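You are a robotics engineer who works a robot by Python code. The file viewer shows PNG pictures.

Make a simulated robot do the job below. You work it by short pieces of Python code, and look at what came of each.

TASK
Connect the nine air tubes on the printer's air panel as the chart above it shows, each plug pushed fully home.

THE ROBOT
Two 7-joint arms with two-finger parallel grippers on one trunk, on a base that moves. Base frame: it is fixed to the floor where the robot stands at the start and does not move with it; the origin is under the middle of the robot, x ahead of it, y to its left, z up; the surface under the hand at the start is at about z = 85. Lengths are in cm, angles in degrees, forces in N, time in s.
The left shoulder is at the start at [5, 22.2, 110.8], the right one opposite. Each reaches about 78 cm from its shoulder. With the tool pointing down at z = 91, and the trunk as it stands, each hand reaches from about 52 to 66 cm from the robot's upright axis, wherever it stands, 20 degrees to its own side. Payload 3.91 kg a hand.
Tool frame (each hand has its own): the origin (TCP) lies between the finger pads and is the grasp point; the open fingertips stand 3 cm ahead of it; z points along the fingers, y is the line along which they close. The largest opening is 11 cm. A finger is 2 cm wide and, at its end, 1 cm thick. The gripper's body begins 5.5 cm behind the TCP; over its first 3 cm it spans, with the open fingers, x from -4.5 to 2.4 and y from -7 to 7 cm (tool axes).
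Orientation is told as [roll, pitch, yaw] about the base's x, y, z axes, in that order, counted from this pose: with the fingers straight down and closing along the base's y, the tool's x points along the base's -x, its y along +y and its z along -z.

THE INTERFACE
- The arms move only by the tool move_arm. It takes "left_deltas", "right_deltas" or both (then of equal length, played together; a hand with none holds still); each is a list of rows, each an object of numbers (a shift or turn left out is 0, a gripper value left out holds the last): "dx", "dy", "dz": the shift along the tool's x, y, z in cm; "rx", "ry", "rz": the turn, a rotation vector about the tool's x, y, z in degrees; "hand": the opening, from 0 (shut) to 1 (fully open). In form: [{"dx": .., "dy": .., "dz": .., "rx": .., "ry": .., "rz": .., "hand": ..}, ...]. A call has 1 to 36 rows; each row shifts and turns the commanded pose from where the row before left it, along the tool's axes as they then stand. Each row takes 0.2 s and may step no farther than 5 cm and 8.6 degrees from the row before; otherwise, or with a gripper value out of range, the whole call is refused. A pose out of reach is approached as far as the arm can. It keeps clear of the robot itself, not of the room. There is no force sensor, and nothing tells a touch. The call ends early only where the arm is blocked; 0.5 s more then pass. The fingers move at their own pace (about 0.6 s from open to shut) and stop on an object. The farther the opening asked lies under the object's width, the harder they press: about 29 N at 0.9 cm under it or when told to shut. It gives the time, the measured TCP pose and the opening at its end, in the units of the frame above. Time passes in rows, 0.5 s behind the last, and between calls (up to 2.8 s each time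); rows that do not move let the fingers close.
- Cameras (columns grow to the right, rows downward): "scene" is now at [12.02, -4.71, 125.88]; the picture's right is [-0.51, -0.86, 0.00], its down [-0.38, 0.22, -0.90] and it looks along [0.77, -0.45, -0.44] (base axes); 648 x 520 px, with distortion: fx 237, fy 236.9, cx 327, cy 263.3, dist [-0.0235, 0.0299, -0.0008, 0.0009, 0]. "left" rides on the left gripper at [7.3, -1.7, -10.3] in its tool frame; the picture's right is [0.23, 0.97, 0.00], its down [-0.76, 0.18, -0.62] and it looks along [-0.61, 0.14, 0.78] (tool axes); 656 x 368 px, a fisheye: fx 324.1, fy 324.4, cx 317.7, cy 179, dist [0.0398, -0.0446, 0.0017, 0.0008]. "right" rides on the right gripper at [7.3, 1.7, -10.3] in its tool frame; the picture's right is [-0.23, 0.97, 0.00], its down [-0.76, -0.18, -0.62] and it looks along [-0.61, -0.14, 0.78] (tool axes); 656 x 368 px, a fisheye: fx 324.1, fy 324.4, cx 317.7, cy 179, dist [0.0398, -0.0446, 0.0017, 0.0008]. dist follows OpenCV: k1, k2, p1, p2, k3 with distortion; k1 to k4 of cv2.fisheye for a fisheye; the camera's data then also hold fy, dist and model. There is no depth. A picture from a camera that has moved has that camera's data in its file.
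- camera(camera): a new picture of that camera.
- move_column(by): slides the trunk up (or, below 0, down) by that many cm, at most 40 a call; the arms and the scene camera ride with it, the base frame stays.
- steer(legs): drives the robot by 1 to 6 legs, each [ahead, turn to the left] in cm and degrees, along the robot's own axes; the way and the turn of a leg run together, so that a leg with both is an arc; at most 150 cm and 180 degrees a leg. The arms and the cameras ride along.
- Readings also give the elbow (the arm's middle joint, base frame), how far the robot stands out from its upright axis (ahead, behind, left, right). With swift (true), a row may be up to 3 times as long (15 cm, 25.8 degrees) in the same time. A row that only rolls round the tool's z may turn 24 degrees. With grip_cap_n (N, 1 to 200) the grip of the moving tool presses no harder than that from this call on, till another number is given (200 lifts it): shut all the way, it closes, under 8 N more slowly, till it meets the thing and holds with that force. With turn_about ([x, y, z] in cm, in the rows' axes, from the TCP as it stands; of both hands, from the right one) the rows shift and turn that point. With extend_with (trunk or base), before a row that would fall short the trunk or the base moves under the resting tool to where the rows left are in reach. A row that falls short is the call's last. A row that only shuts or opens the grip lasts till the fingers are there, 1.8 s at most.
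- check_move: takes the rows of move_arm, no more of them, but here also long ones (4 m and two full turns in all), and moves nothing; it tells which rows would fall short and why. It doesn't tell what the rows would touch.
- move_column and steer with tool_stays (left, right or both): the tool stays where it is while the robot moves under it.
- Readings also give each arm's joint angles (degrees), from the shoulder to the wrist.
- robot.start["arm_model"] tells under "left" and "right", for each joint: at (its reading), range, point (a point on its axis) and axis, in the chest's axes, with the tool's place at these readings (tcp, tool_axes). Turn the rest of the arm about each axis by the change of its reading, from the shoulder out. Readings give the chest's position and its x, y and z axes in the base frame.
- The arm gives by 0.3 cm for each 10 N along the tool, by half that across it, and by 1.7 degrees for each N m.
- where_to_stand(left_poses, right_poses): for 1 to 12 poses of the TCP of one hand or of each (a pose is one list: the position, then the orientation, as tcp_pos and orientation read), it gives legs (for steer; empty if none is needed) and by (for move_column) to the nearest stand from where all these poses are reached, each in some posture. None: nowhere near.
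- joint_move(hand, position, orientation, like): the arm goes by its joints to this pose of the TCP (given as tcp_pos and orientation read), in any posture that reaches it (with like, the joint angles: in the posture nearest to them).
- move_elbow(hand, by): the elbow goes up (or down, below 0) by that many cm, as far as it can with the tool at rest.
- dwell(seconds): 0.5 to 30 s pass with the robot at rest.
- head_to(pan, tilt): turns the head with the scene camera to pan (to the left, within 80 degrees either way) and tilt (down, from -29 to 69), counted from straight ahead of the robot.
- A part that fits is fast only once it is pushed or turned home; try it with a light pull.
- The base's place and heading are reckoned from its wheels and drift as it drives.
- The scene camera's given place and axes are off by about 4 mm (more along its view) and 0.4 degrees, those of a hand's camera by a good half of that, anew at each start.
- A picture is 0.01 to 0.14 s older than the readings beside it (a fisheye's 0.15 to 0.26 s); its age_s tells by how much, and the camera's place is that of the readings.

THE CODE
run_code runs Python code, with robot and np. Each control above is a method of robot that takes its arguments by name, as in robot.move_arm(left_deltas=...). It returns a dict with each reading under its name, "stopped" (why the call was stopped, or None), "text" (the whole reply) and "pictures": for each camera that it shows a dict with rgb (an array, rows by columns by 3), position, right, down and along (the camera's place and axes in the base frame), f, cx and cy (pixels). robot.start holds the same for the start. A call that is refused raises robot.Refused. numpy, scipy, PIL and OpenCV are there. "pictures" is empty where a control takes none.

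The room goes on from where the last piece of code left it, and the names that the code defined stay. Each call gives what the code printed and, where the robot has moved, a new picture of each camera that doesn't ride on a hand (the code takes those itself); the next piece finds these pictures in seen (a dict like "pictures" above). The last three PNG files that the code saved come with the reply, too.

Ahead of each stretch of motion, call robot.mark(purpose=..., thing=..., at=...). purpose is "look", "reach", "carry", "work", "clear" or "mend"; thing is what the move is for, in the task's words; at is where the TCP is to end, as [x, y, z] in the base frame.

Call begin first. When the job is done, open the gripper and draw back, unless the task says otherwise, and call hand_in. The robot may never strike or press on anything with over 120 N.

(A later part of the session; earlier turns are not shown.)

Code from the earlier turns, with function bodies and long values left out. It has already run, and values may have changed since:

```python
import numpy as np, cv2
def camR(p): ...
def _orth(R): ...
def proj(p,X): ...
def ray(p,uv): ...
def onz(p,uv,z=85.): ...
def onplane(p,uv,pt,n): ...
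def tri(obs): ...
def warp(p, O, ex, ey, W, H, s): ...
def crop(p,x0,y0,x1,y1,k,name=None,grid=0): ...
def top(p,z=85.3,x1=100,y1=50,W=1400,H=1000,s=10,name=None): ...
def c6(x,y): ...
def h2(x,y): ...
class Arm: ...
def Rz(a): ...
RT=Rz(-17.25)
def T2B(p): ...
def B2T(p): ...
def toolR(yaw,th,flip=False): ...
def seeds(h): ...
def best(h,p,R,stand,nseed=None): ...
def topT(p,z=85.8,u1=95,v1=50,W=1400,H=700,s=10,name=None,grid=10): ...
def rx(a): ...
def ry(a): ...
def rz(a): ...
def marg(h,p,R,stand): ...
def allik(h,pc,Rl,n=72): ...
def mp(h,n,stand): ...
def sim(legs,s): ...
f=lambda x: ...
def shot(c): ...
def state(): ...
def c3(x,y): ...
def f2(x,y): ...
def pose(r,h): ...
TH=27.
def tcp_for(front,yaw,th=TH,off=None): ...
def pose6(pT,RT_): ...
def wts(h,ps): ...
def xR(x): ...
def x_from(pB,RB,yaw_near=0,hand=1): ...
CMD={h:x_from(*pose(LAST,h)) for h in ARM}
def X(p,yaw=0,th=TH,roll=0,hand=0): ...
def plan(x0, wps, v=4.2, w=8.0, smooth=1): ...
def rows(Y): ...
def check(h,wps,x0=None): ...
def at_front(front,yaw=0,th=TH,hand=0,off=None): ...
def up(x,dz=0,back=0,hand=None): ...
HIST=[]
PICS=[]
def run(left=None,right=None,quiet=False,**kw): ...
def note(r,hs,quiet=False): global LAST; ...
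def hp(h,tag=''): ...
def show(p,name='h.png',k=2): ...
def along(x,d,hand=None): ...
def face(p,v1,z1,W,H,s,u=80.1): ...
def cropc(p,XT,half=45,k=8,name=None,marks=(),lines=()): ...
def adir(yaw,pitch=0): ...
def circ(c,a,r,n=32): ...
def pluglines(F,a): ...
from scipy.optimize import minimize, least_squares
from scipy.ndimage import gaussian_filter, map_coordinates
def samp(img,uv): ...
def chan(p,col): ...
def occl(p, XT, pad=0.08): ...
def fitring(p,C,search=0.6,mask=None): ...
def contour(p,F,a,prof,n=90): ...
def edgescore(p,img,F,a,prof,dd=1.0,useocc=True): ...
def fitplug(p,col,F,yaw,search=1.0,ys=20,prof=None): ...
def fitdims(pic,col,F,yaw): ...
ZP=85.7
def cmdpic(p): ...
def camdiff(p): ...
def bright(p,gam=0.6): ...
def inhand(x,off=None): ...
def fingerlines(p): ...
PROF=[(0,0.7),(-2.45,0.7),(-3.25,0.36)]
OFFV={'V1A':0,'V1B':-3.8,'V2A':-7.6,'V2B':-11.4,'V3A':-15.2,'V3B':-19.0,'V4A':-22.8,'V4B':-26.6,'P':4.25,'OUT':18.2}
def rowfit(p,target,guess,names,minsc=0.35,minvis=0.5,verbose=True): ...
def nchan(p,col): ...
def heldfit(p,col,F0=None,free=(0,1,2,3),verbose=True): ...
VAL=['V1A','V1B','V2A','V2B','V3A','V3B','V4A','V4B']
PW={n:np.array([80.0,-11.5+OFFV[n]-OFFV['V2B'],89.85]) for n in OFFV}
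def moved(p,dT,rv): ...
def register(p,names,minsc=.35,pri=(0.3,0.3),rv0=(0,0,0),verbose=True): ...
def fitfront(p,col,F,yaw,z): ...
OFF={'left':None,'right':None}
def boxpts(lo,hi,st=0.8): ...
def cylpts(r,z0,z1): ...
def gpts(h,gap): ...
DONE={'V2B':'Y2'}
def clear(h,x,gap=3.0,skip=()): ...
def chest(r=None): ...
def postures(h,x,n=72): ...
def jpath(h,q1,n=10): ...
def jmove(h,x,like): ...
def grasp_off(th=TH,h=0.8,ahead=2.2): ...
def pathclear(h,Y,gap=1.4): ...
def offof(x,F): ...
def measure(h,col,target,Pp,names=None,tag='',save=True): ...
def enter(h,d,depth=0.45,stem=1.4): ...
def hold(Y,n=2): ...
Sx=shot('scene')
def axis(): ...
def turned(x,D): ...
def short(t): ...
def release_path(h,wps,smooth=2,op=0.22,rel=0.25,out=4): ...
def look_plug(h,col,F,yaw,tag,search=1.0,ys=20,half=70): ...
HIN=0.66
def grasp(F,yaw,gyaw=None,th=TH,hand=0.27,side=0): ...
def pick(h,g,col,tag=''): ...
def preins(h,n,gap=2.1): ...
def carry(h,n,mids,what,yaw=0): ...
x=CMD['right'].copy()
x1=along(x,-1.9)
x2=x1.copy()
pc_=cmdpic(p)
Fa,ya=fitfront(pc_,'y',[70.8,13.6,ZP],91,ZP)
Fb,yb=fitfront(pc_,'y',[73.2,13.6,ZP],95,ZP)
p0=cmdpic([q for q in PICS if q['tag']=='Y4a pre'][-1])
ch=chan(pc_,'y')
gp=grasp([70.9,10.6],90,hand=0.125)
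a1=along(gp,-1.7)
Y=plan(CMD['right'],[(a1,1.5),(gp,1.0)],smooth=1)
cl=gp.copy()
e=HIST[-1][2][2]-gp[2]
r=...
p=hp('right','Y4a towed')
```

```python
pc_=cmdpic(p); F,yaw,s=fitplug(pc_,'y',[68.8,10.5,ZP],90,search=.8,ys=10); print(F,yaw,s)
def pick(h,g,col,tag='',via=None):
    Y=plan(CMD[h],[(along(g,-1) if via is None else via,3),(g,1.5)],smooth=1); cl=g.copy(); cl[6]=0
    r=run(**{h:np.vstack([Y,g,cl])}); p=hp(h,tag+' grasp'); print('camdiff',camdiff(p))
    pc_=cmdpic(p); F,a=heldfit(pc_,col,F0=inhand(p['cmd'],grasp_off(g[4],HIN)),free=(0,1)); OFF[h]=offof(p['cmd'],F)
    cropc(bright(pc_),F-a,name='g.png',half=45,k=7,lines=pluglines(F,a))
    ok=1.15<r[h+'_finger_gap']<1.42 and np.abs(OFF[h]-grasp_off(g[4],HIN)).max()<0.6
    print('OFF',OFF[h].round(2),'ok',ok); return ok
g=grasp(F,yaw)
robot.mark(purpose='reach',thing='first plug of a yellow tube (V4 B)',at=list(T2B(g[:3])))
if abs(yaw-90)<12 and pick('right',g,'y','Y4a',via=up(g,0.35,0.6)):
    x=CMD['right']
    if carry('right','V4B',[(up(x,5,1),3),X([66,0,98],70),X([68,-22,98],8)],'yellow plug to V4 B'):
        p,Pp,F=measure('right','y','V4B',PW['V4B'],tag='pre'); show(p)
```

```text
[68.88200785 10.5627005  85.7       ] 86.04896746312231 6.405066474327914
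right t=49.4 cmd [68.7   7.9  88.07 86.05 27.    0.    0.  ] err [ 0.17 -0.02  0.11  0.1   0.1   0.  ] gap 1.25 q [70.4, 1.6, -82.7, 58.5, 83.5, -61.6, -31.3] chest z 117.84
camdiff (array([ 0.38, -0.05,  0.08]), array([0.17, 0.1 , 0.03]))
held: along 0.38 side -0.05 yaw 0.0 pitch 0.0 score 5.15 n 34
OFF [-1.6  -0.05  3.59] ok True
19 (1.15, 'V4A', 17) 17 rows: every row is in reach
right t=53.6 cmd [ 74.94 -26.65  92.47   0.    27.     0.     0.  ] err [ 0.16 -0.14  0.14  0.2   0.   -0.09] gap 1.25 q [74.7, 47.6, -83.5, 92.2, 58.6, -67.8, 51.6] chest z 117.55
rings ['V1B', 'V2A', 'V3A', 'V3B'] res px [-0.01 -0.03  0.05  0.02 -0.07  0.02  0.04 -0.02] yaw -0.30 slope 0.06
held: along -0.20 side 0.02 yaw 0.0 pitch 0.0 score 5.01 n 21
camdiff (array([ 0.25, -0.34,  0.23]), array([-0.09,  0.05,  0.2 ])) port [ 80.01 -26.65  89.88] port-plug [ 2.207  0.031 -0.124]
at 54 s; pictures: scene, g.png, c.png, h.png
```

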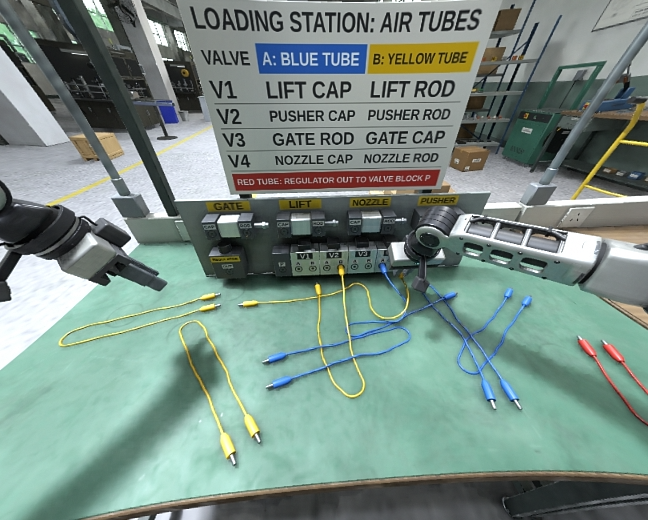

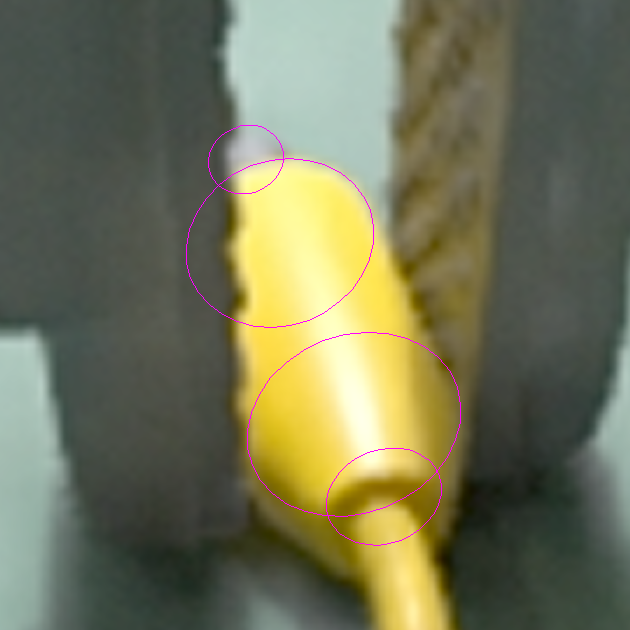

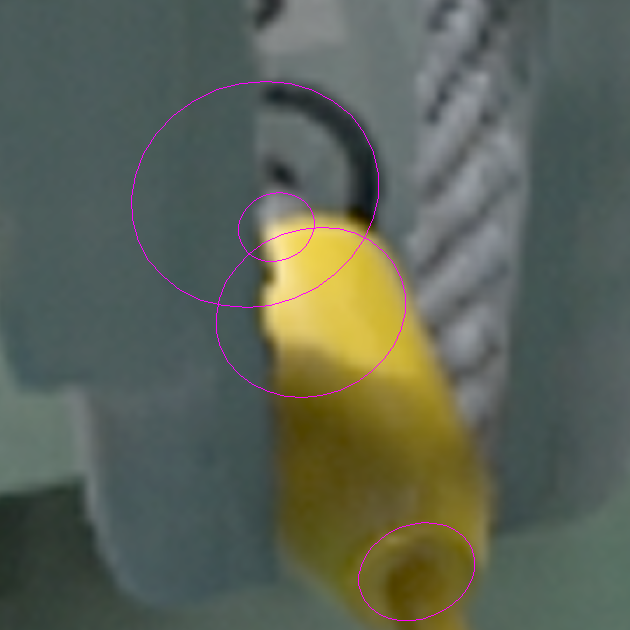

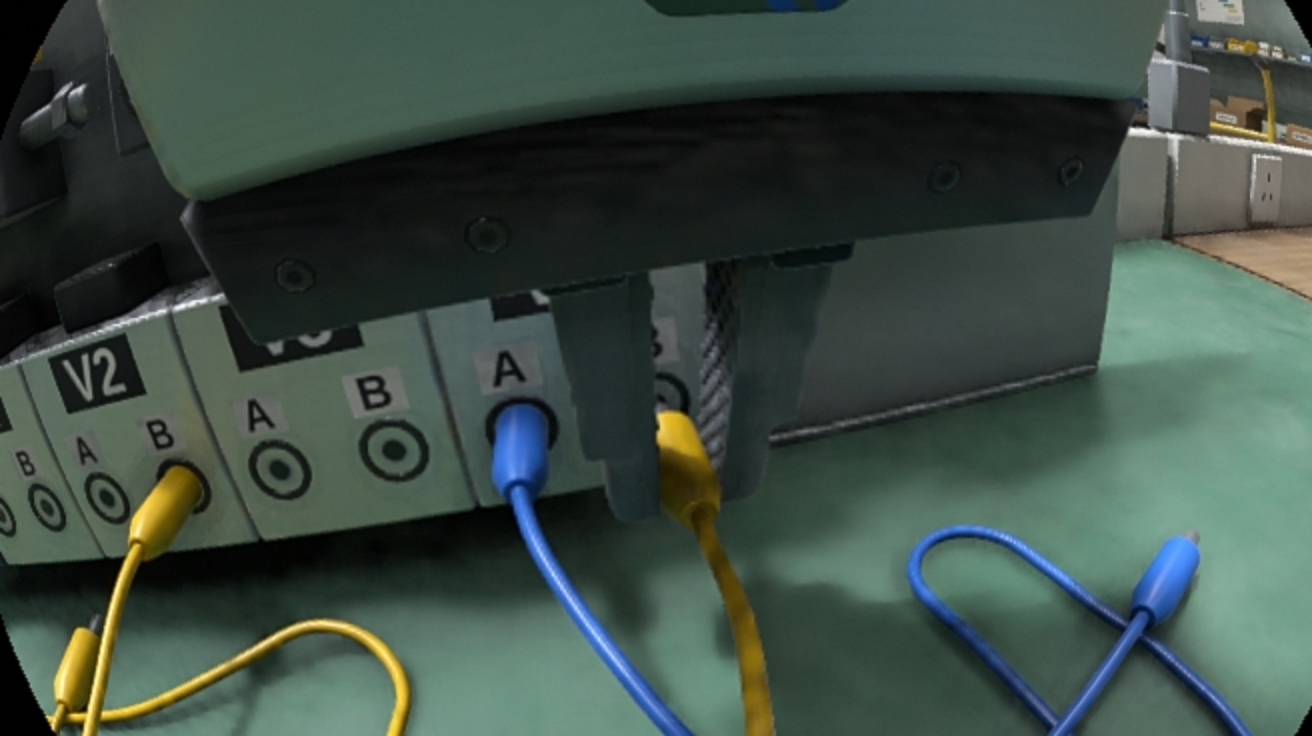

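```python
def frontfit(p,col,F0,rng_=0.6,smin=-1.6):
    x=p['cmd']; a=adir(x[3]); b=np.cross([0,0,1],a); ch=gaussian_filter(chan(p,col),0.5); F=np.array(F0,float)
    for it,span in enumerate((7,3,2.5)):
        pts,nr,X3=contour(p,F,a,PROF,200); ok=~occl(p,X3,0.1)&((X3-F)@a>smin)
        if it==0: ok&=(X3-F)@a>-0.05
        pts,nr,X3=pts[ok],nr[ok],X3[ok]; t=np.arange(-span-2,span+2.01,0.1)
        V=np.stack([samp(ch,pts+nr*s) for s in t],1); G=gaussian_filter(V[:,:-16]-V[:,16:],(0,2)); tt=t[8:-8]
        k=G.argmax(1); e=tt[k]; w=np.clip(G.max(1)/40,0,1)
        J=np.stack([((proj(p,T2B(X3+0.05*d))-proj(p,T2B(X3)))*nr).sum(1)/0.05 for d in (a,b)],1)
        r=least_squares(lambda q:np.r_[(J@q-e)*w/0.4,(q[1]+(F-F0)@b)/0.03],np.zeros(2),loss='soft_l1'); F=F+a*r.x[0]+b*r.x[1]
    return F,float(np.median(np.abs(J@r.x-e))),len(e)
def gettag(t): return [q for q in PICS if q['tag']==t][-1]
for t,n,col,G0 in (('V2B in','V2B','y',[80.6,-11.45,89.75]),('V2B pull','V2B','y',[79.85,-11.45,89.75]),('V4A home','V4A','b',[80.62,-23.07,89.96]),('V4A pull','V4A','b',[79.85,-23.08,89.97])):
    q=cmdpic(gettag(t)); Pq,_=rowfit(q,n,G0,[m for m in ['V1A','V1B','V3A','V3B']+(['V4A','V4B'] if n=='V2B' else ['V2A'])],verbose=False)
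    Fq,res,k=frontfit(q,col,Pq); o=offof(q['cmd'],Pq); th=q['cmd'][4]; d=o-grasp_off(th,0,0+(th-27)*.015)
    print(t,'fit-port',(Fq-Pq).round(3),round(res,2),k,'off',o.round(3),'h',(xR(q['cmd'])@d).round(3))
for t in ('Y4a grasp','V4B pre'):
    q=cmdpic(gettag(t)); F0=inhand(q['cmd'],OFF['right']); Fq,res,k=frontfit(q,'y',F0); print(t,offof(q['cmd'],Fq).round(3),res,k)
print(Pp-Fq)
cropc(bright(q),Fq,name='c.png',half=30,k=12,lines=pluglines(Fq,adir(0))+[circ(Pp,adir(0),rr) for rr in (.35,1.02,)])
```

```text
V2B in fit-port [ 0.121 -0.007  0.   ] 0.1 20 off [-1.42   0.04   3.586] h [2.423 0.04  0.577]
V2B pull fit-port [ 0.114 -0.015  0.   ] 0.09 21 off [-1.423  0.046  3.579] h [2.422 0.046 0.585]
V4A home fit-port [ 0.234 -0.023  0.   ] 0.08 21 off [-1.19   0.003  3.987] h [2.312 0.003 0.652]
V4A pull fit-port [ 0.244 -0.007  0.   ] 0.11 22 off [-1.171  0.     3.949] h [2.273 0.    0.669]
Y4a grasp [-1.582 -0.025  3.575] 0.01304333917364793 20
V4B pre [-1.568 -0.     3.568] 0.007852802034420571 21
[ 2.04995748  0.00118574 -0.12410573]
at 54 s; pictures: c.png
```

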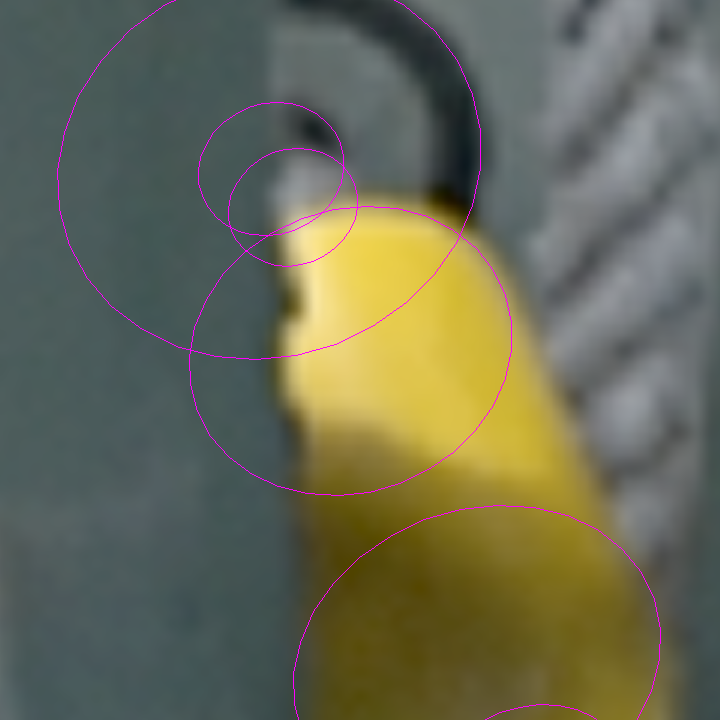

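```python
def measure(h,col,target,Pp,names=None,tag='',save=True,verbose=False):
    p=hp(h,target+' '+tag); pc_=cmdpic(p)
    Pp,py=rowfit(pc_,target,Pp,names or [n for n in VAL if n not in DONE and n!=target],verbose=verbose)
    F,res,k=frontfit(pc_,col,inhand(p['cmd'],OFF[h])); F=F-[0.06,0,0]
    print(tag,'camdiff',*camdiff(p),'port',Pp.round(2),'port-plug',(Pp-F).round(3),'off',offof(p['cmd'],F).round(2),'res %.2f'%res)
    if save: cropc(bright(pc_),F,name='c.png',half=45,k=7,lines=pluglines(F,adir(0))[:1]+pluglines(F,adir(0))[2:]+[circ(Pp,adir(0),rr) for rr in (1.02,)])
    return p,Pp,F
def insert(h,col,n,Pp,d,who,what,meas=None):
    meas=meas or measure
    robot.mark(purpose='work',thing=what,at=list(T2B(CMD[h][:3]+d)))
    x0=CMD[h].copy(); x1=x0.copy(); x1[:3]+=[max(0,d[0]-1.4-0.4),d[1],d[2]]
    x2=x1.copy(); x2[0]=x0[0]+d[0]-1.4+0.6
    Y=plan(x0,[(x1,0.35),(x2,0.4)],smooth=0)
    r=run(**{h:hold(Y,2)})
    p,Pq,F=meas(h,col,n,Pp+[.2,0,0],tag='enter'); gap=(Pq-F)[0]
    if gap>1.17: print('NOT ENTERED'); return False,Pq,F
    x=CMD[h].copy(); x[0]+=gap+0.32
    r=run(**{h:hold(plan(CMD[h],[(x,0.5)],smooth=0),1)}); push=HIST[-1][2][0]-x[0]
    x=CMD[h].copy(); x[0]-=0.8
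    r=run(**{h:hold(plan(CMD[h],[(x,0.8)],smooth=0),2)}); pull=HIST[-1][2][0]-x[0]
    p,Pq,F=meas(h,col,n,Pp-[.25,0,0],tag='pull'); ok=abs((Pq-F)[0])<0.2 and Pq[0]<Pp[0]-0.15
    print('push err %.2f pull err %.2f'%(push,pull),'HOME' if ok else 'CHECK')
    if ok: DONE[n]=who
    return ok,Pq,F
def table(name='t.png'):
    global Sx
    Sx=shot('scene'); topT(Sx,name=name,u1=82,v1=32,W=1500,H=675,s=15,grid=5)
ok,Pq,F=insert('right','y','V4B',Pp,np.array([2.1,0.01,-0.11]),'Y4','push yellow plug into V4 B'); table()
```

```text
right t=54.9 cmd [ 76.24 -26.64  92.36   0.    27.     0.     0.  ] err [ 0.06 -0.08 -0.02  0.01 -0.2  -0.27] gap 1.25 q [74.8, 45.6, -83.3, 88.6, 59.1, -67.5, 49.9] chest z 117.55
enter camdiff [ 0.03 -0.12  0.1 ] [-0.13  0.22  0.09] port [ 80.13 -26.66  89.97] port-plug [ 0.938 -0.012  0.076] off [-1.51 -0.01  3.54] res 0.10
right t=56.0 cmd [ 77.5  -26.64  92.36   0.    27.     0.     0.  ] err [-0.33 -0.13  0.01  0.02 -0.7  -0.27] gap 1.25 q [75.0, 44.0, -82.9, 85.2, 60.2, -67.4, 47.9] chest z 117.55
right t=56.6 cmd [ 76.7  -26.64  92.36   0.    27.     0.     0.  ] err [ 0.46 -0.09 -0.04 -0.04  0.3  -0.18] gap 1.25 q [74.7, 44.8, -82.8, 86.7, 58.8, -66.8, 49.1] chest z 117.45
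pull camdiff [ 0.36 -0.2   0.03] [-0.1  -0.28 -0.01] port [ 79.69 -26.65  89.92] port-plug [ 0.092 -0.004  0.031] off [-1.46 -0.    3.51] res 0.06
push err -0.33 pull err 0.46 HOME
at 57 s; pictures: scene, c.png, t.png
```

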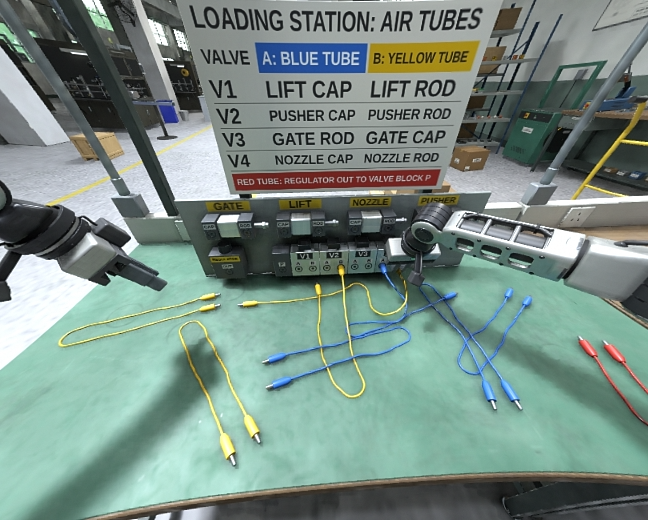

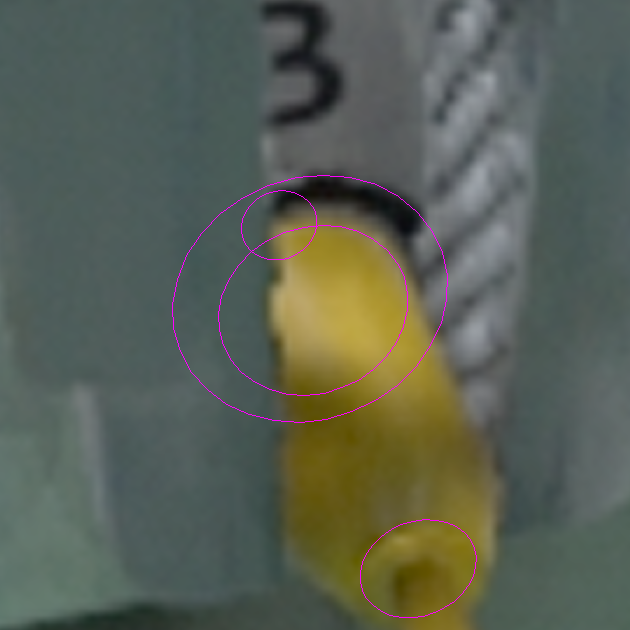

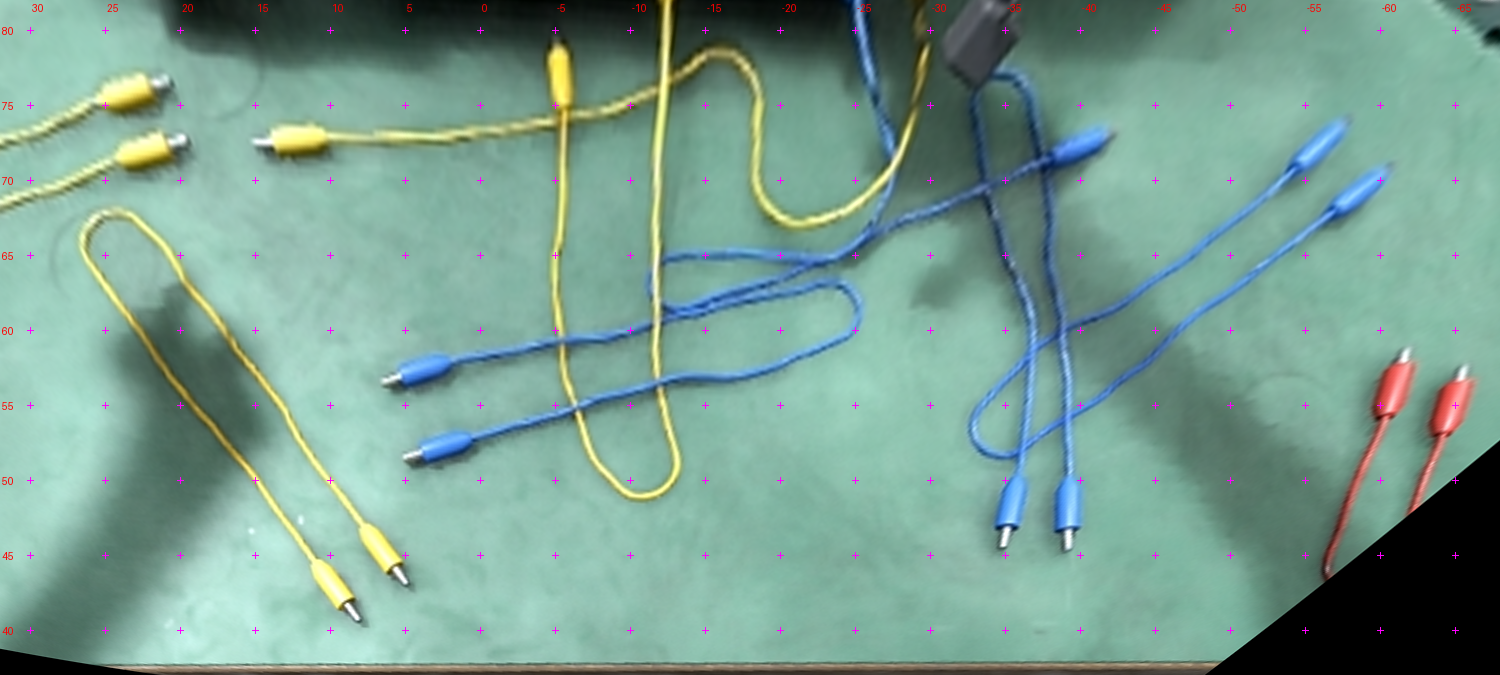

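```python
def scene_plug(col,F,yaw,search=1.0):
    F,yaw,s=fitplug(Sx,col,[F[0],F[1],ZP+0.15],yaw,search=search,ys=10); print('scene',F.round(2),round(yaw,1),round(s,1)); return F,yaw
def goto_plug(h,col,F,yaw,mids,tag,what,release=True,gyaw=None,th=TH,hand=0.27,d=4.5):
    g=grasp(F,yaw,gyaw,th,hand); pre=along(g,-d)
    if release: Y,w=release_path(h,mids+[(along(g,-d-2),4.2),(pre,2.5)])
    else: w=mids+[(along(g,-d-2),4.2),(pre,2.5)]; Y=plan(CMD[h],w,smooth=2)
    c=check(h,w+[g]); pcl=pathclear(h,np.vstack([Y[5:],g]),hand*11); print(len(Y),pcl,short(c))
    if 'every row' not in c or pcl[0]<0.4: return None
    if release:
        robot.mark(purpose='clear',thing='plug just pushed home',at=list(T2B(w[0][0][:3])))
        run(**{h:Y[:2]},quiet=True); Y=Y[2:]
    robot.mark(purpose='reach',thing=what,at=list(T2B(g[:3])))
    r=run(**{h:hold(Y,2)})
    return look_plug(h,col,F,yaw,tag,search=.8,ys=10)
F,yaw=scene_plug('b',[51.6,3.9],106)
F,yaw=goto_plug('right','b',F,yaw,[X([64,-20,100],25,TH,0,.24)],'B1a','first plug of a blue tube (V3 A)')
```

```text
scene [51.95  3.83 85.85] 105.8 6.0
21 (3.18, 'V4B', 0) 17 rows: every row is in reach
right t=61.4 cmd [ 53.23  -0.71  92.08 105.85  27.     0.     0.27] err [-0.08  0.17  0.03 -0.24 -0.3  -0.09] gap 2.97 q [72.9, 27.0, -87.7, 108.7, 84.4, -65.0, -24.3] chest z 117.86
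plug [51.53  4.21 85.7 ] 106.2 5.83 camdiff (array([0.11, 0.22, 0.26]), array([-0.26, -0.06, -0.1 ]))
at 61 s; pictures: scene, h.png, c.png
```

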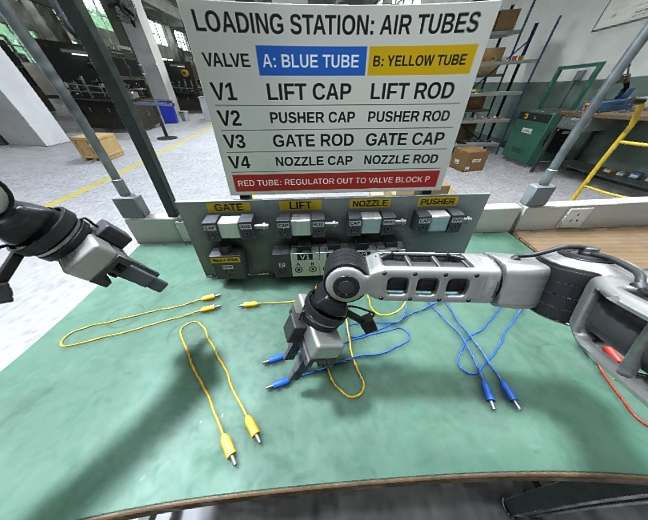

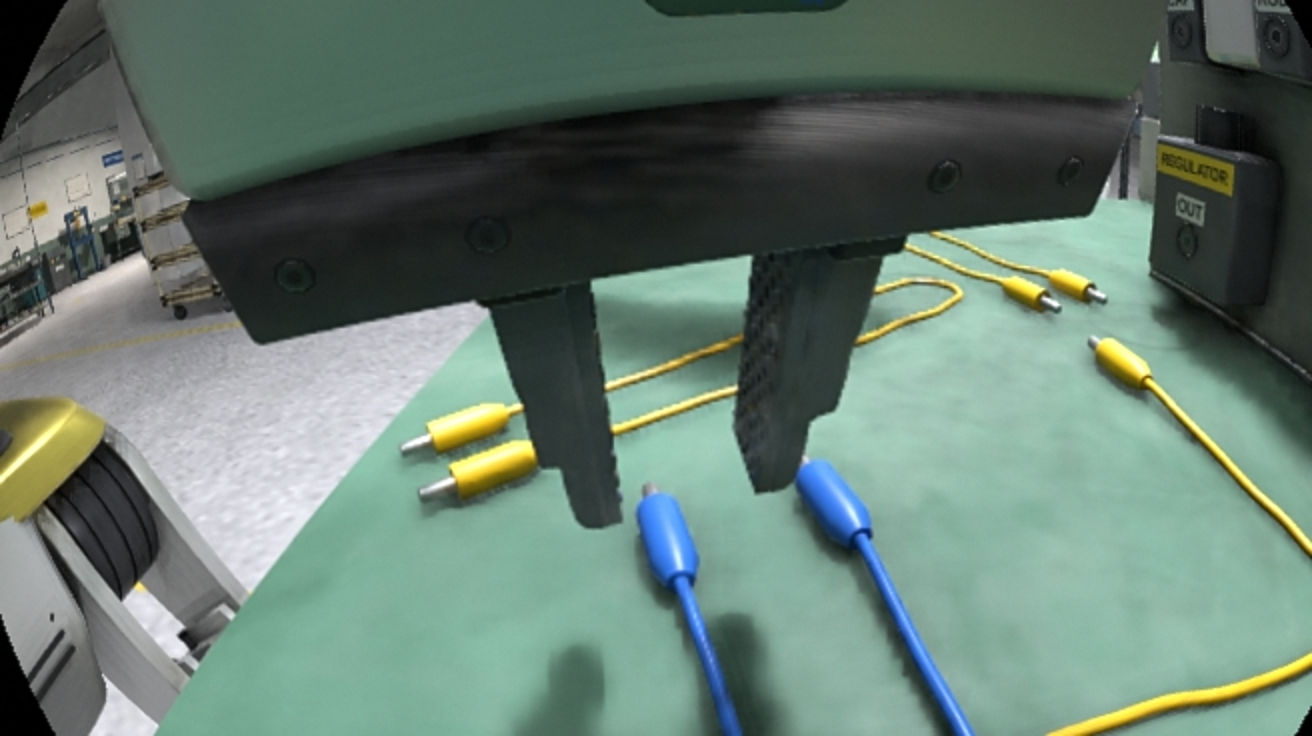

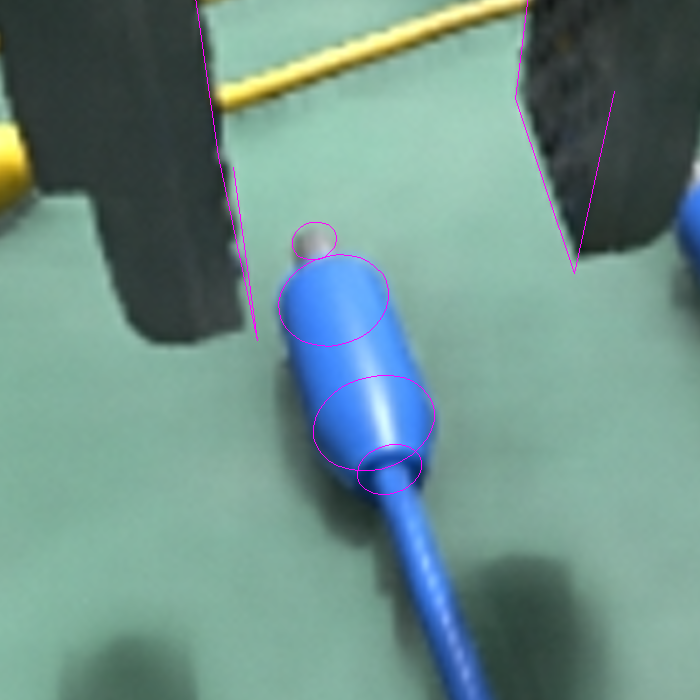

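```python
def pick(h,g,col,tag='',via=None):
    Y=plan(CMD[h],[(along(g,-1) if via is None else via,3),(g,1.5)],smooth=1); cl=g.copy(); cl[6]=0
    r=run(**{h:np.vstack([Y,g,cl])}); p=hp(h,tag+' grasp'); print('camdiff',*camdiff(p))
    pc_=cmdpic(p); F,res,k=frontfit(pc_,col,inhand(p['cmd'],grasp_off(g[4],HIN))); a=adir(g[3]); OFF[h]=offof(p['cmd'],F)
    cropc(bright(pc_),F-a,name='g.png',half=45,k=7,lines=pluglines(F,a))
    ok=1.15<r[h+'_finger_gap']<1.42 and np.abs(OFF[h]-grasp_off(g[4],HIN)).max()<0.6 and HIST[-1][2][2]-g[2]<0.4
    print('OFF',OFF[h].round(2),'along %.2f'%((F-inhand(p['cmd'],grasp_off(g[4],HIN)))@a),'ok',ok); return ok
g=grasp(F+0.15*adir(yaw),yaw)
if pick('right',g,'b','B1a'):
    x=CMD['right']
    if carry('right','V3A',[(up(x,5,1),3),X([58,-8,98],60),X([69,-14.5,97],6)],'blue plug to V3 A'):
        p,Pp,F=measure('right','b','V3A',PW['V3A'],tag='pre',verbose=True); show(p)
```

```text
right t=62.9 cmd [ 52.23   1.79  88.07 106.19  27.     0.     0.  ] err [-0.    0.13  0.04  0.06 -0.3   0.  ] gap 1.22 q [68.7, 22.0, -90.7, 104.6, 78.9, -61.8, -23.3] chest z 117.86
camdiff [0.14 0.14 0.19] [-0.24 -0.08  0.05]
OFF [-1.2  -0.    3.38] along -0.07 ok True
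21 (1.2, 'V2B', 19) 18 rows: every row is in reach
right t=67.4 cmd [ 75.39 -15.3   92.47   0.    27.     0.     0.  ] err [ 0.    0.07  0.1   0.1   0.3  -0.09] gap 1.22 q [75.0, 30.3, -84.1, 87.1, 53.0, -74.2, 62.7] chest z 117.84
rings ['V1A', 'V1B', 'V2A'] res px [-0.01  0.03  0.02 -0.06 -0.01  0.03] yaw -0.04 slope 0.13
pre camdiff [ 0.02 -0.03  0.11] [-0.21 -0.44  0.08] port [ 80.15 -15.36  89.82] port-plug [ 2.201 -0.074 -0.183] off [-1.16  0.01  3.36] res 0.11
at 67 s; pictures: scene, g.png, c.png, h.png
```

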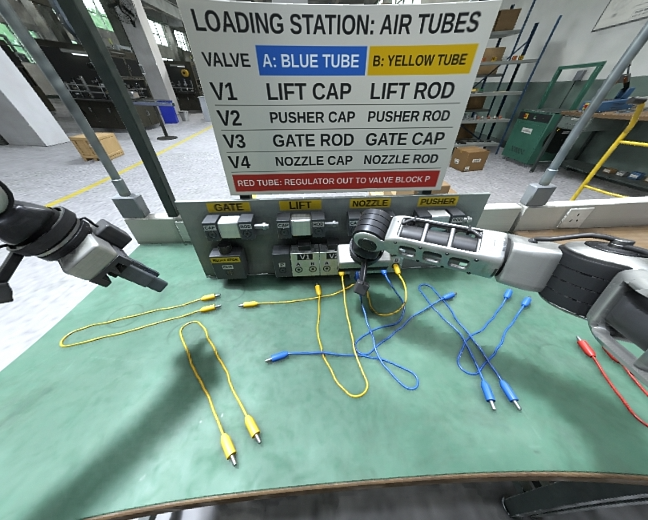

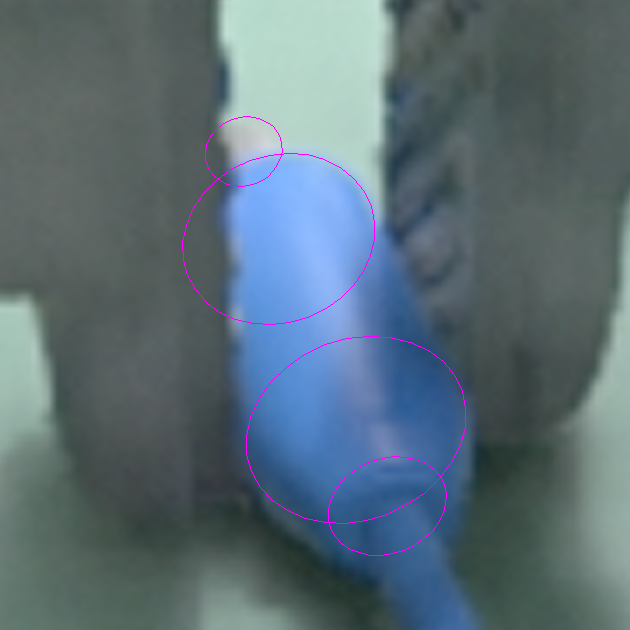

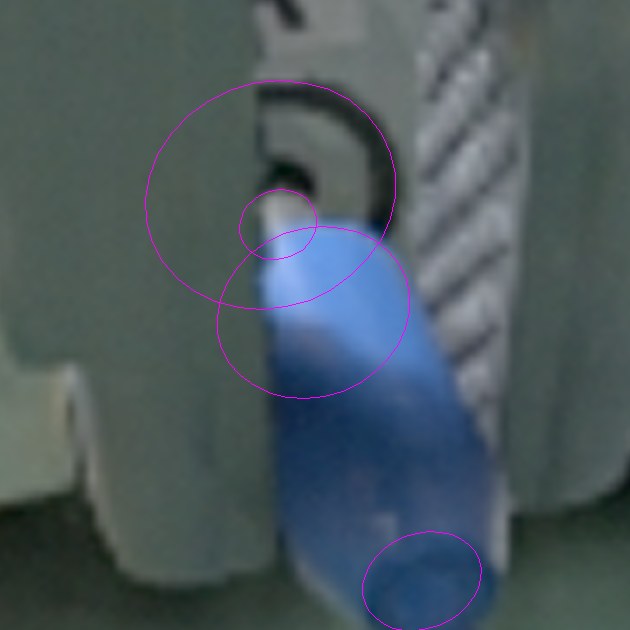

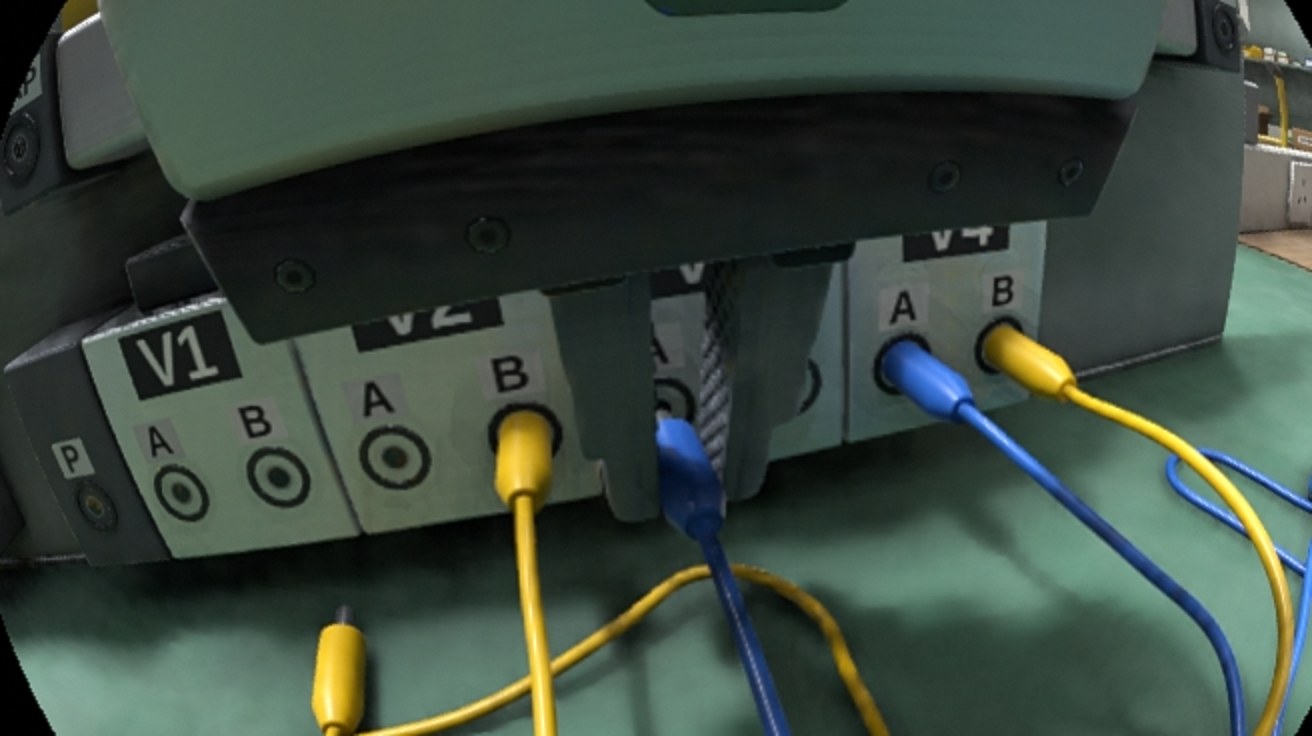

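```python
p,Pp,F=measure('right','b','V3A',Pp,tag='pre2',verbose=True)
pc_=cmdpic(p)
for n in ('V2B','V4A','V4B'):
    print(n,fitring(pc_,Pp+[0,OFFV[n]-OFFV['V3A'],0],search=.2))
cropc(bright(pc_),Pp+[-1,-9.5,0],name='c2.png',half=55,k=8,lines=sum([pluglines(Pp+[0,OFFV[n]-OFFV['V3A'],0],adir(0))[:3] for n in ('V4A','V4B')],[]))
```

```text
rings ['V1A', 'V1B', 'V2A'] res px [-0.03  0.    0.04 -0.01 -0.02  0.01] yaw 0.03 slope 0.18
pre2 camdiff [ 0.02 -0.03  0.11] [-0.21 -0.44  0.08] port [ 80.17 -15.36  89.8 ] port-plug [ 2.218 -0.073 -0.196] off [-1.16  0.01  3.36] res 0.10
V2B None
V4A (array([ 80.17098387, -23.02977226,  89.78465573]), np.float64(0.6841323526166226), np.float64(0.4375), array([204.33383415, 184.96192427]))
V4B (array([ 80.17098387, -26.87347839,  89.7612493 ]), np.float64(0.9468229368418855), np.float64(0.4583333333333333), array([155.6712133 , 194.48954532]))
at 67 s; pictures: c.png, c2.png
```

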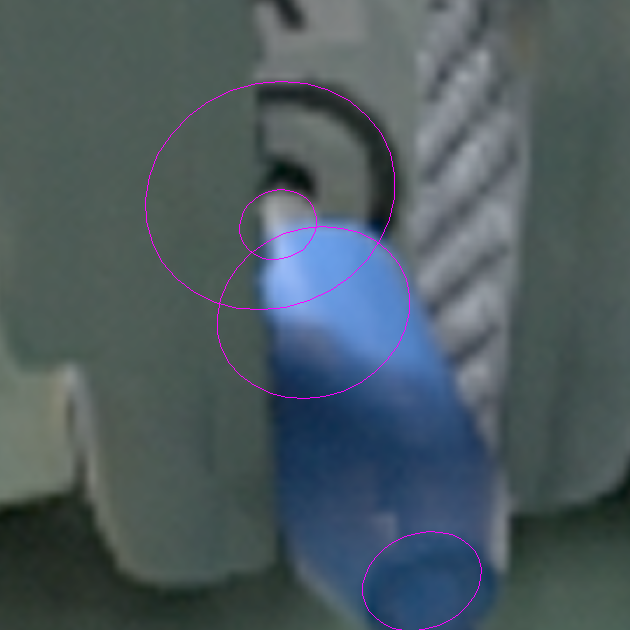

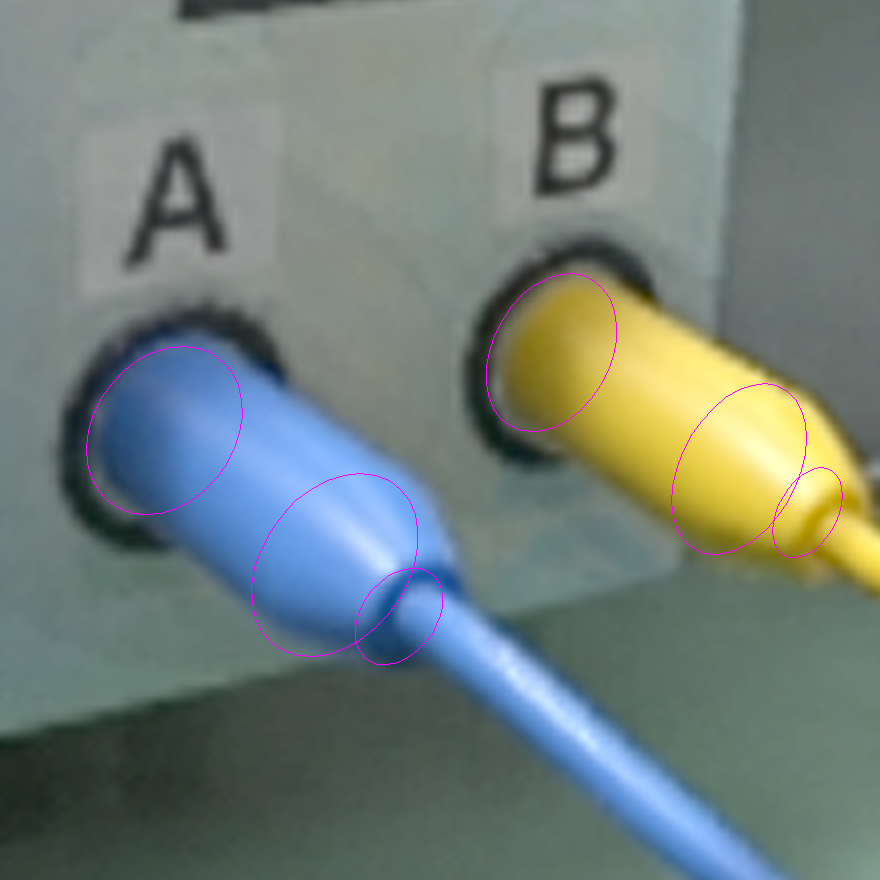

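```python
RO=1.0
_an=np.linspace(0,2*np.pi,60,endpoint=False); _cc=np.stack([0*_an,np.cos(_an),np.sin(_an)],1)
def ringedges(p,g,c,span):
    a=p['rgb'].astype(float); ok=~(occl(p,c+_cc*1.25,0.1)|occl(p,c+_cc*0.85,0.1))
    for rr in (0.88,1.05,1.25):
        uv=proj(p,T2B(c+_cc*rr)); R_,G_,B_=[samp(a[...,i],uv) for i in range(3)]; s=R_+G_+B_+30
        ok&=~(((R_-B_)/s>0.17)|((B_-R_)/s>0.2)|((R_-G_)/s>0.12))&(uv[:,0]>2)&(uv[:,0]<653)&(uv[:,1]>2)&(uv[:,1]<365)&(s>45)
    rs=np.arange(RO-span-0.08,RO+span+0.081,0.01)
    V=samp(g,proj(p,T2B((c+_cc[:,None]*rs[None,:,None]).reshape(-1,3)))).reshape(60,-1)
    V=gaussian_filter(V,(0.7,2),mode=('wrap','nearest')); G=V[:,16:]-V[:,:-16]; k=G.argmax(1); w=G.max(1)/(V.mean(1)+10)
    ok&=(k>0)&(k<G.shape[1]-1)&(w>0.06)
    return proj(p,T2B(c+_cc*rs[8:-8][k][:,None]))[ok],np.clip(w[ok]/0.5,0,1)
def edgerow(p,offs,q0,fitR=False,pri=(0.25,0.006,0.006),verbose=False,spans=(0.2,0.12,0.1)):
    g=chan(p,'g'); q=np.r_[q0,0,0,RO] if len(q0)==3 else np.r_[q0,RO]; u0=q[0]
    cen=lambda q,o: q[:3]+np.array([o[0]-q[3]*o[1],o[1]-q[4]*o[2],o[2]+q[4]*o[1]])
    for span in spans:
        E={n:ringedges(p,g,cen(q,o),span) for n,o in offs.items()}; E={n:e for n,e in E.items() if len(e[1])>=8}
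        rays={n:ray(p,e[0])@RT for n,e in E.items()}; O=B2T(p['position'])
        def res(q):
            out=[]
            for n in E:
                c=cen(q,offs[n]); X_=O+rays[n]*((c[0]-O[0])/rays[n][:,:1]); sc=15/np.linalg.norm(c-O)
                out.append((np.linalg.norm(X_-c,axis=1)-q[5])*E[n][1]*sc/0.02)
            return np.r_[np.concatenate(out),(q[0]-u0)/pri[0],q[3]/pri[1],q[4]/pri[2],(q[5]-RO)/(0.1 if fitR else 0.003)]
        r=least_squares(res,q,loss='cauchy'); q=r.x
    if verbose: print({n:len(e[1]) for n,e in E.items()},'rms %.2f'%np.median(np.abs(r.fun)),'yaw %.2f slope %.2f R %.3f'%(*np.degrees(q[3:5]),q[5]))
    return q
def valoffs(t,names=VAL): return {n:np.array([0,OFFV[n]-OFFV[t],0]) for n in names}
for t,n,G0 in (('V2B pre','V2B',[80.1,-11.5,89.98]),('V4B pre','V4B',[80.01,-26.65,89.88]),('V3A pre2','V3A',Pp)):
    q=cmdpic(gettag(t)); print(t,edgerow(q,valoffs(n),G0,fitR=True,verbose=True)[:3].round(3),rowfit(q,n,G0,[m for m in VAL if m not in ('V4A','V4B','V2B') or n=='V2B'],verbose=False)[0].round(3))
```

```text
{'V1A': 60, 'V1B': 60, 'V2B': 9, 'V3A': 33, 'V3B': 60, 'V4A': 60, 'V4B': 60} rms 0.30 yaw -0.43 slope -0.35 R 1.038
V2B pre [ 80.093 -11.467  89.993] [ 80.108 -11.478  89.985]
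{'V1A': 23, 'V1B': 60, 'V2A': 52, 'V2B': 32, 'V3A': 60, 'V3B': 60, 'V4A': 23} rms 0.22 yaw -0.30 slope 0.06 R 1.045
V4B pre [ 79.996 -26.654  89.892] [ 80.041 -26.642  89.859]
{'V1A': 60, 'V1B': 60, 'V2A': 60, 'V2B': 22, 'V4A': 36, 'V4B': 41} rms 0.27 yaw -0.09 slope 0.09 R 1.043
V3A pre2 [ 80.085 -15.387  89.86 ] [ 80.172 -15.362  89.805]
at 67 s; pictures: none, as the robot has not moved
```

```python
RO=1.042
def measure(h,col,target,Pp,names=None,tag='',save=True,verbose=False):
    p=hp(h,target+' '+tag); pc_=cmdpic(p); Pp=np.array(Pp,float)
    # coarse start from any free ring
    ds=[]
    for n in VAL:
        if n not in DONE and n!=target:
            c=Pp+[0,OFFV[n]-OFFV[target],0]; o=fitring(pc_,c)
            if o is not None and o[1]>0.5 and o[2]>0.7: ds.append(o[0]-c)
    if ds: Pp=Pp+np.median(ds,0)
    Pp=edgerow(pc_,valoffs(target),Pp,verbose=verbose,spans=(0.2,0.2,0.12,0.1))[:3]
    F,res,k=frontfit(pc_,col,inhand(p['cmd'],OFF[h])); F=F-[0.06,0,0]
    print(tag,'camdiff',*camdiff(p),'port',Pp.round(2),'port-plug',(Pp-F).round(3),'off',offof(p['cmd'],F).round(2),'res %.2f'%res)
    if save: cropc(bright(pc_),F,name='c.png',half=45,k=7,lines=pluglines(F,adir(0))[:1]+pluglines(F,adir(0))[2:]+[circ(Pp,adir(0),rr) for rr in (1.04,)])
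    return p,Pp,F
Pp=np.array([80.085,-15.387,89.86])
ok,Pq,F=insert('right','b','V3A',Pp,np.array([2.13,-0.09,-0.10]),'B1','push blue plug into V3 A'); table()
```

```text
right t=68.7 cmd [ 76.72 -15.39  92.37   0.    27.     0.     0.  ] err [-0.05 -0.02  0.03 -0.04 -0.1  -0.18] gap 1.22 q [75.1, 28.8, -83.6, 82.9, 54.1, -73.2, 59.9] chest z 117.84
enter camdiff [ 0.08 -0.18  0.06] [-0.02  0.19  0.  ] port [ 80.22 -15.34  89.95] port-plug [0.937 0.029 0.052] off [-1.16  0.02  3.36] res 0.05
right t=69.8 cmd [ 77.98 -15.39  92.37   0.    27.     0.     0.  ] err [-0.39  0.01  0.07  0.06 -0.5  -0.18] gap 1.22 q [75.3, 27.4, -83.2, 79.5, 54.9, -72.7, 57.9] chest z 117.73
right t=70.4 cmd [ 77.18 -15.39  92.37   0.    27.     0.     0.  ] err [ 0.46  0.08  0.1   0.06  0.7  -0.18] gap 1.22 q [75.0, 28.1, -83.2, 81.1, 53.5, -72.3, 59.1] chest z 117.83
pull camdiff [ 0.29 -0.23 -0.04] [-0.   -0.51  0.02] port [ 79.72 -15.35  89.95] port-plug [-0.017  0.032  0.052] off [-1.16  0.01  3.36] res 0.10
push err -0.39 pull err 0.46 HOME
at 70 s; pictures: scene, c.png, t.png
```

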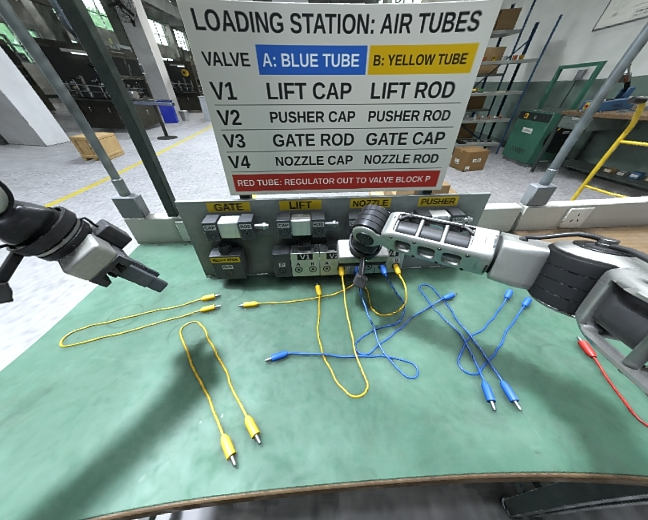

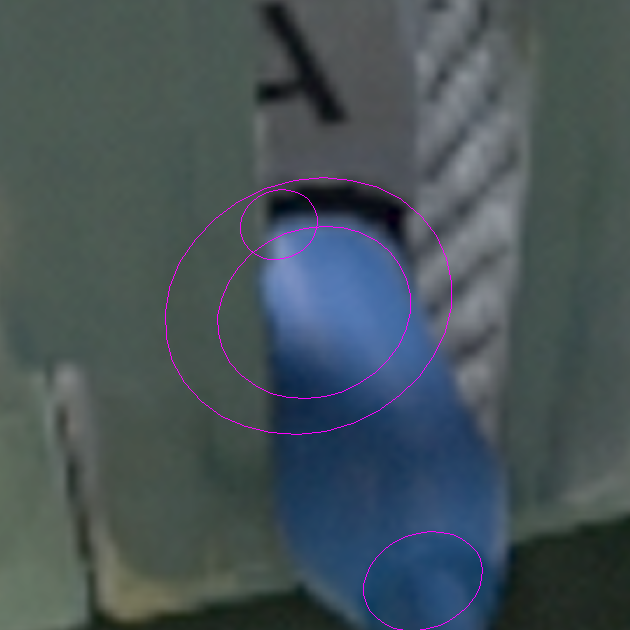

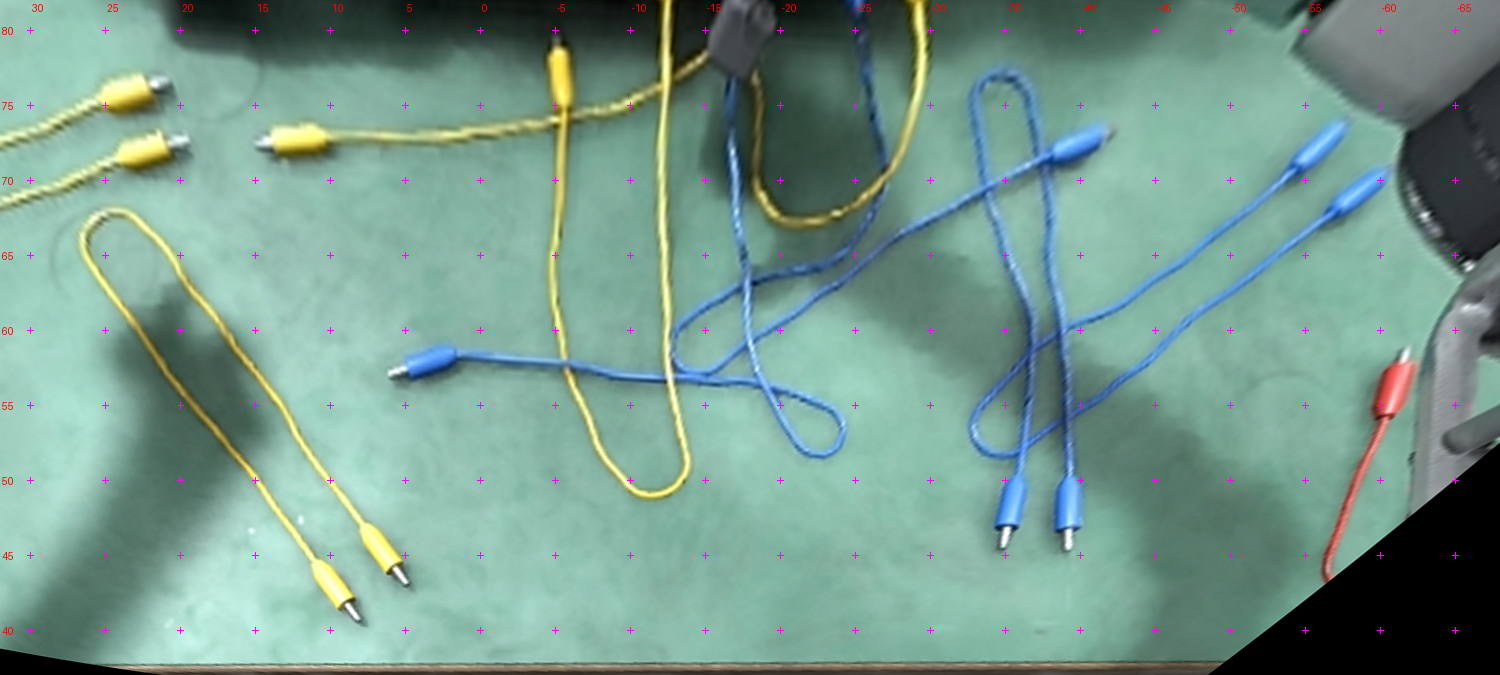

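```python
F,yaw=scene_plug('y',[43.9,5.8],215)
F,yaw=goto_plug('right','y',F,yaw,[X([64,-11,100],35,TH,0,.24),X([52,3,99],140,TH,0,.27)],'Y1a','first plug of a yellow tube (V3 B)')
```

```text
scene [44.35  5.84 85.85] 216.8 6.8
35 (2.65, 'V3A', 0) 31 rows: every row is in reach
right t=78.2 cmd [ 48.12   8.66  92.08 216.79  27.     0.     0.27] err [-0.06  0.13  0.02  0.16  0.1  -0.  ] gap 2.84 q [76.0, -18.0, -91.7, 63.1, 97.1, -104.7, -130.9] chest z 118.0
plug [43.8   6.01 85.7 ] 216.9 6.66 camdiff (array([-0.15,  0.24,  0.09]), array([-0.13,  0.04,  0.27]))
at 78 s; pictures: scene, h.png, c.png
```

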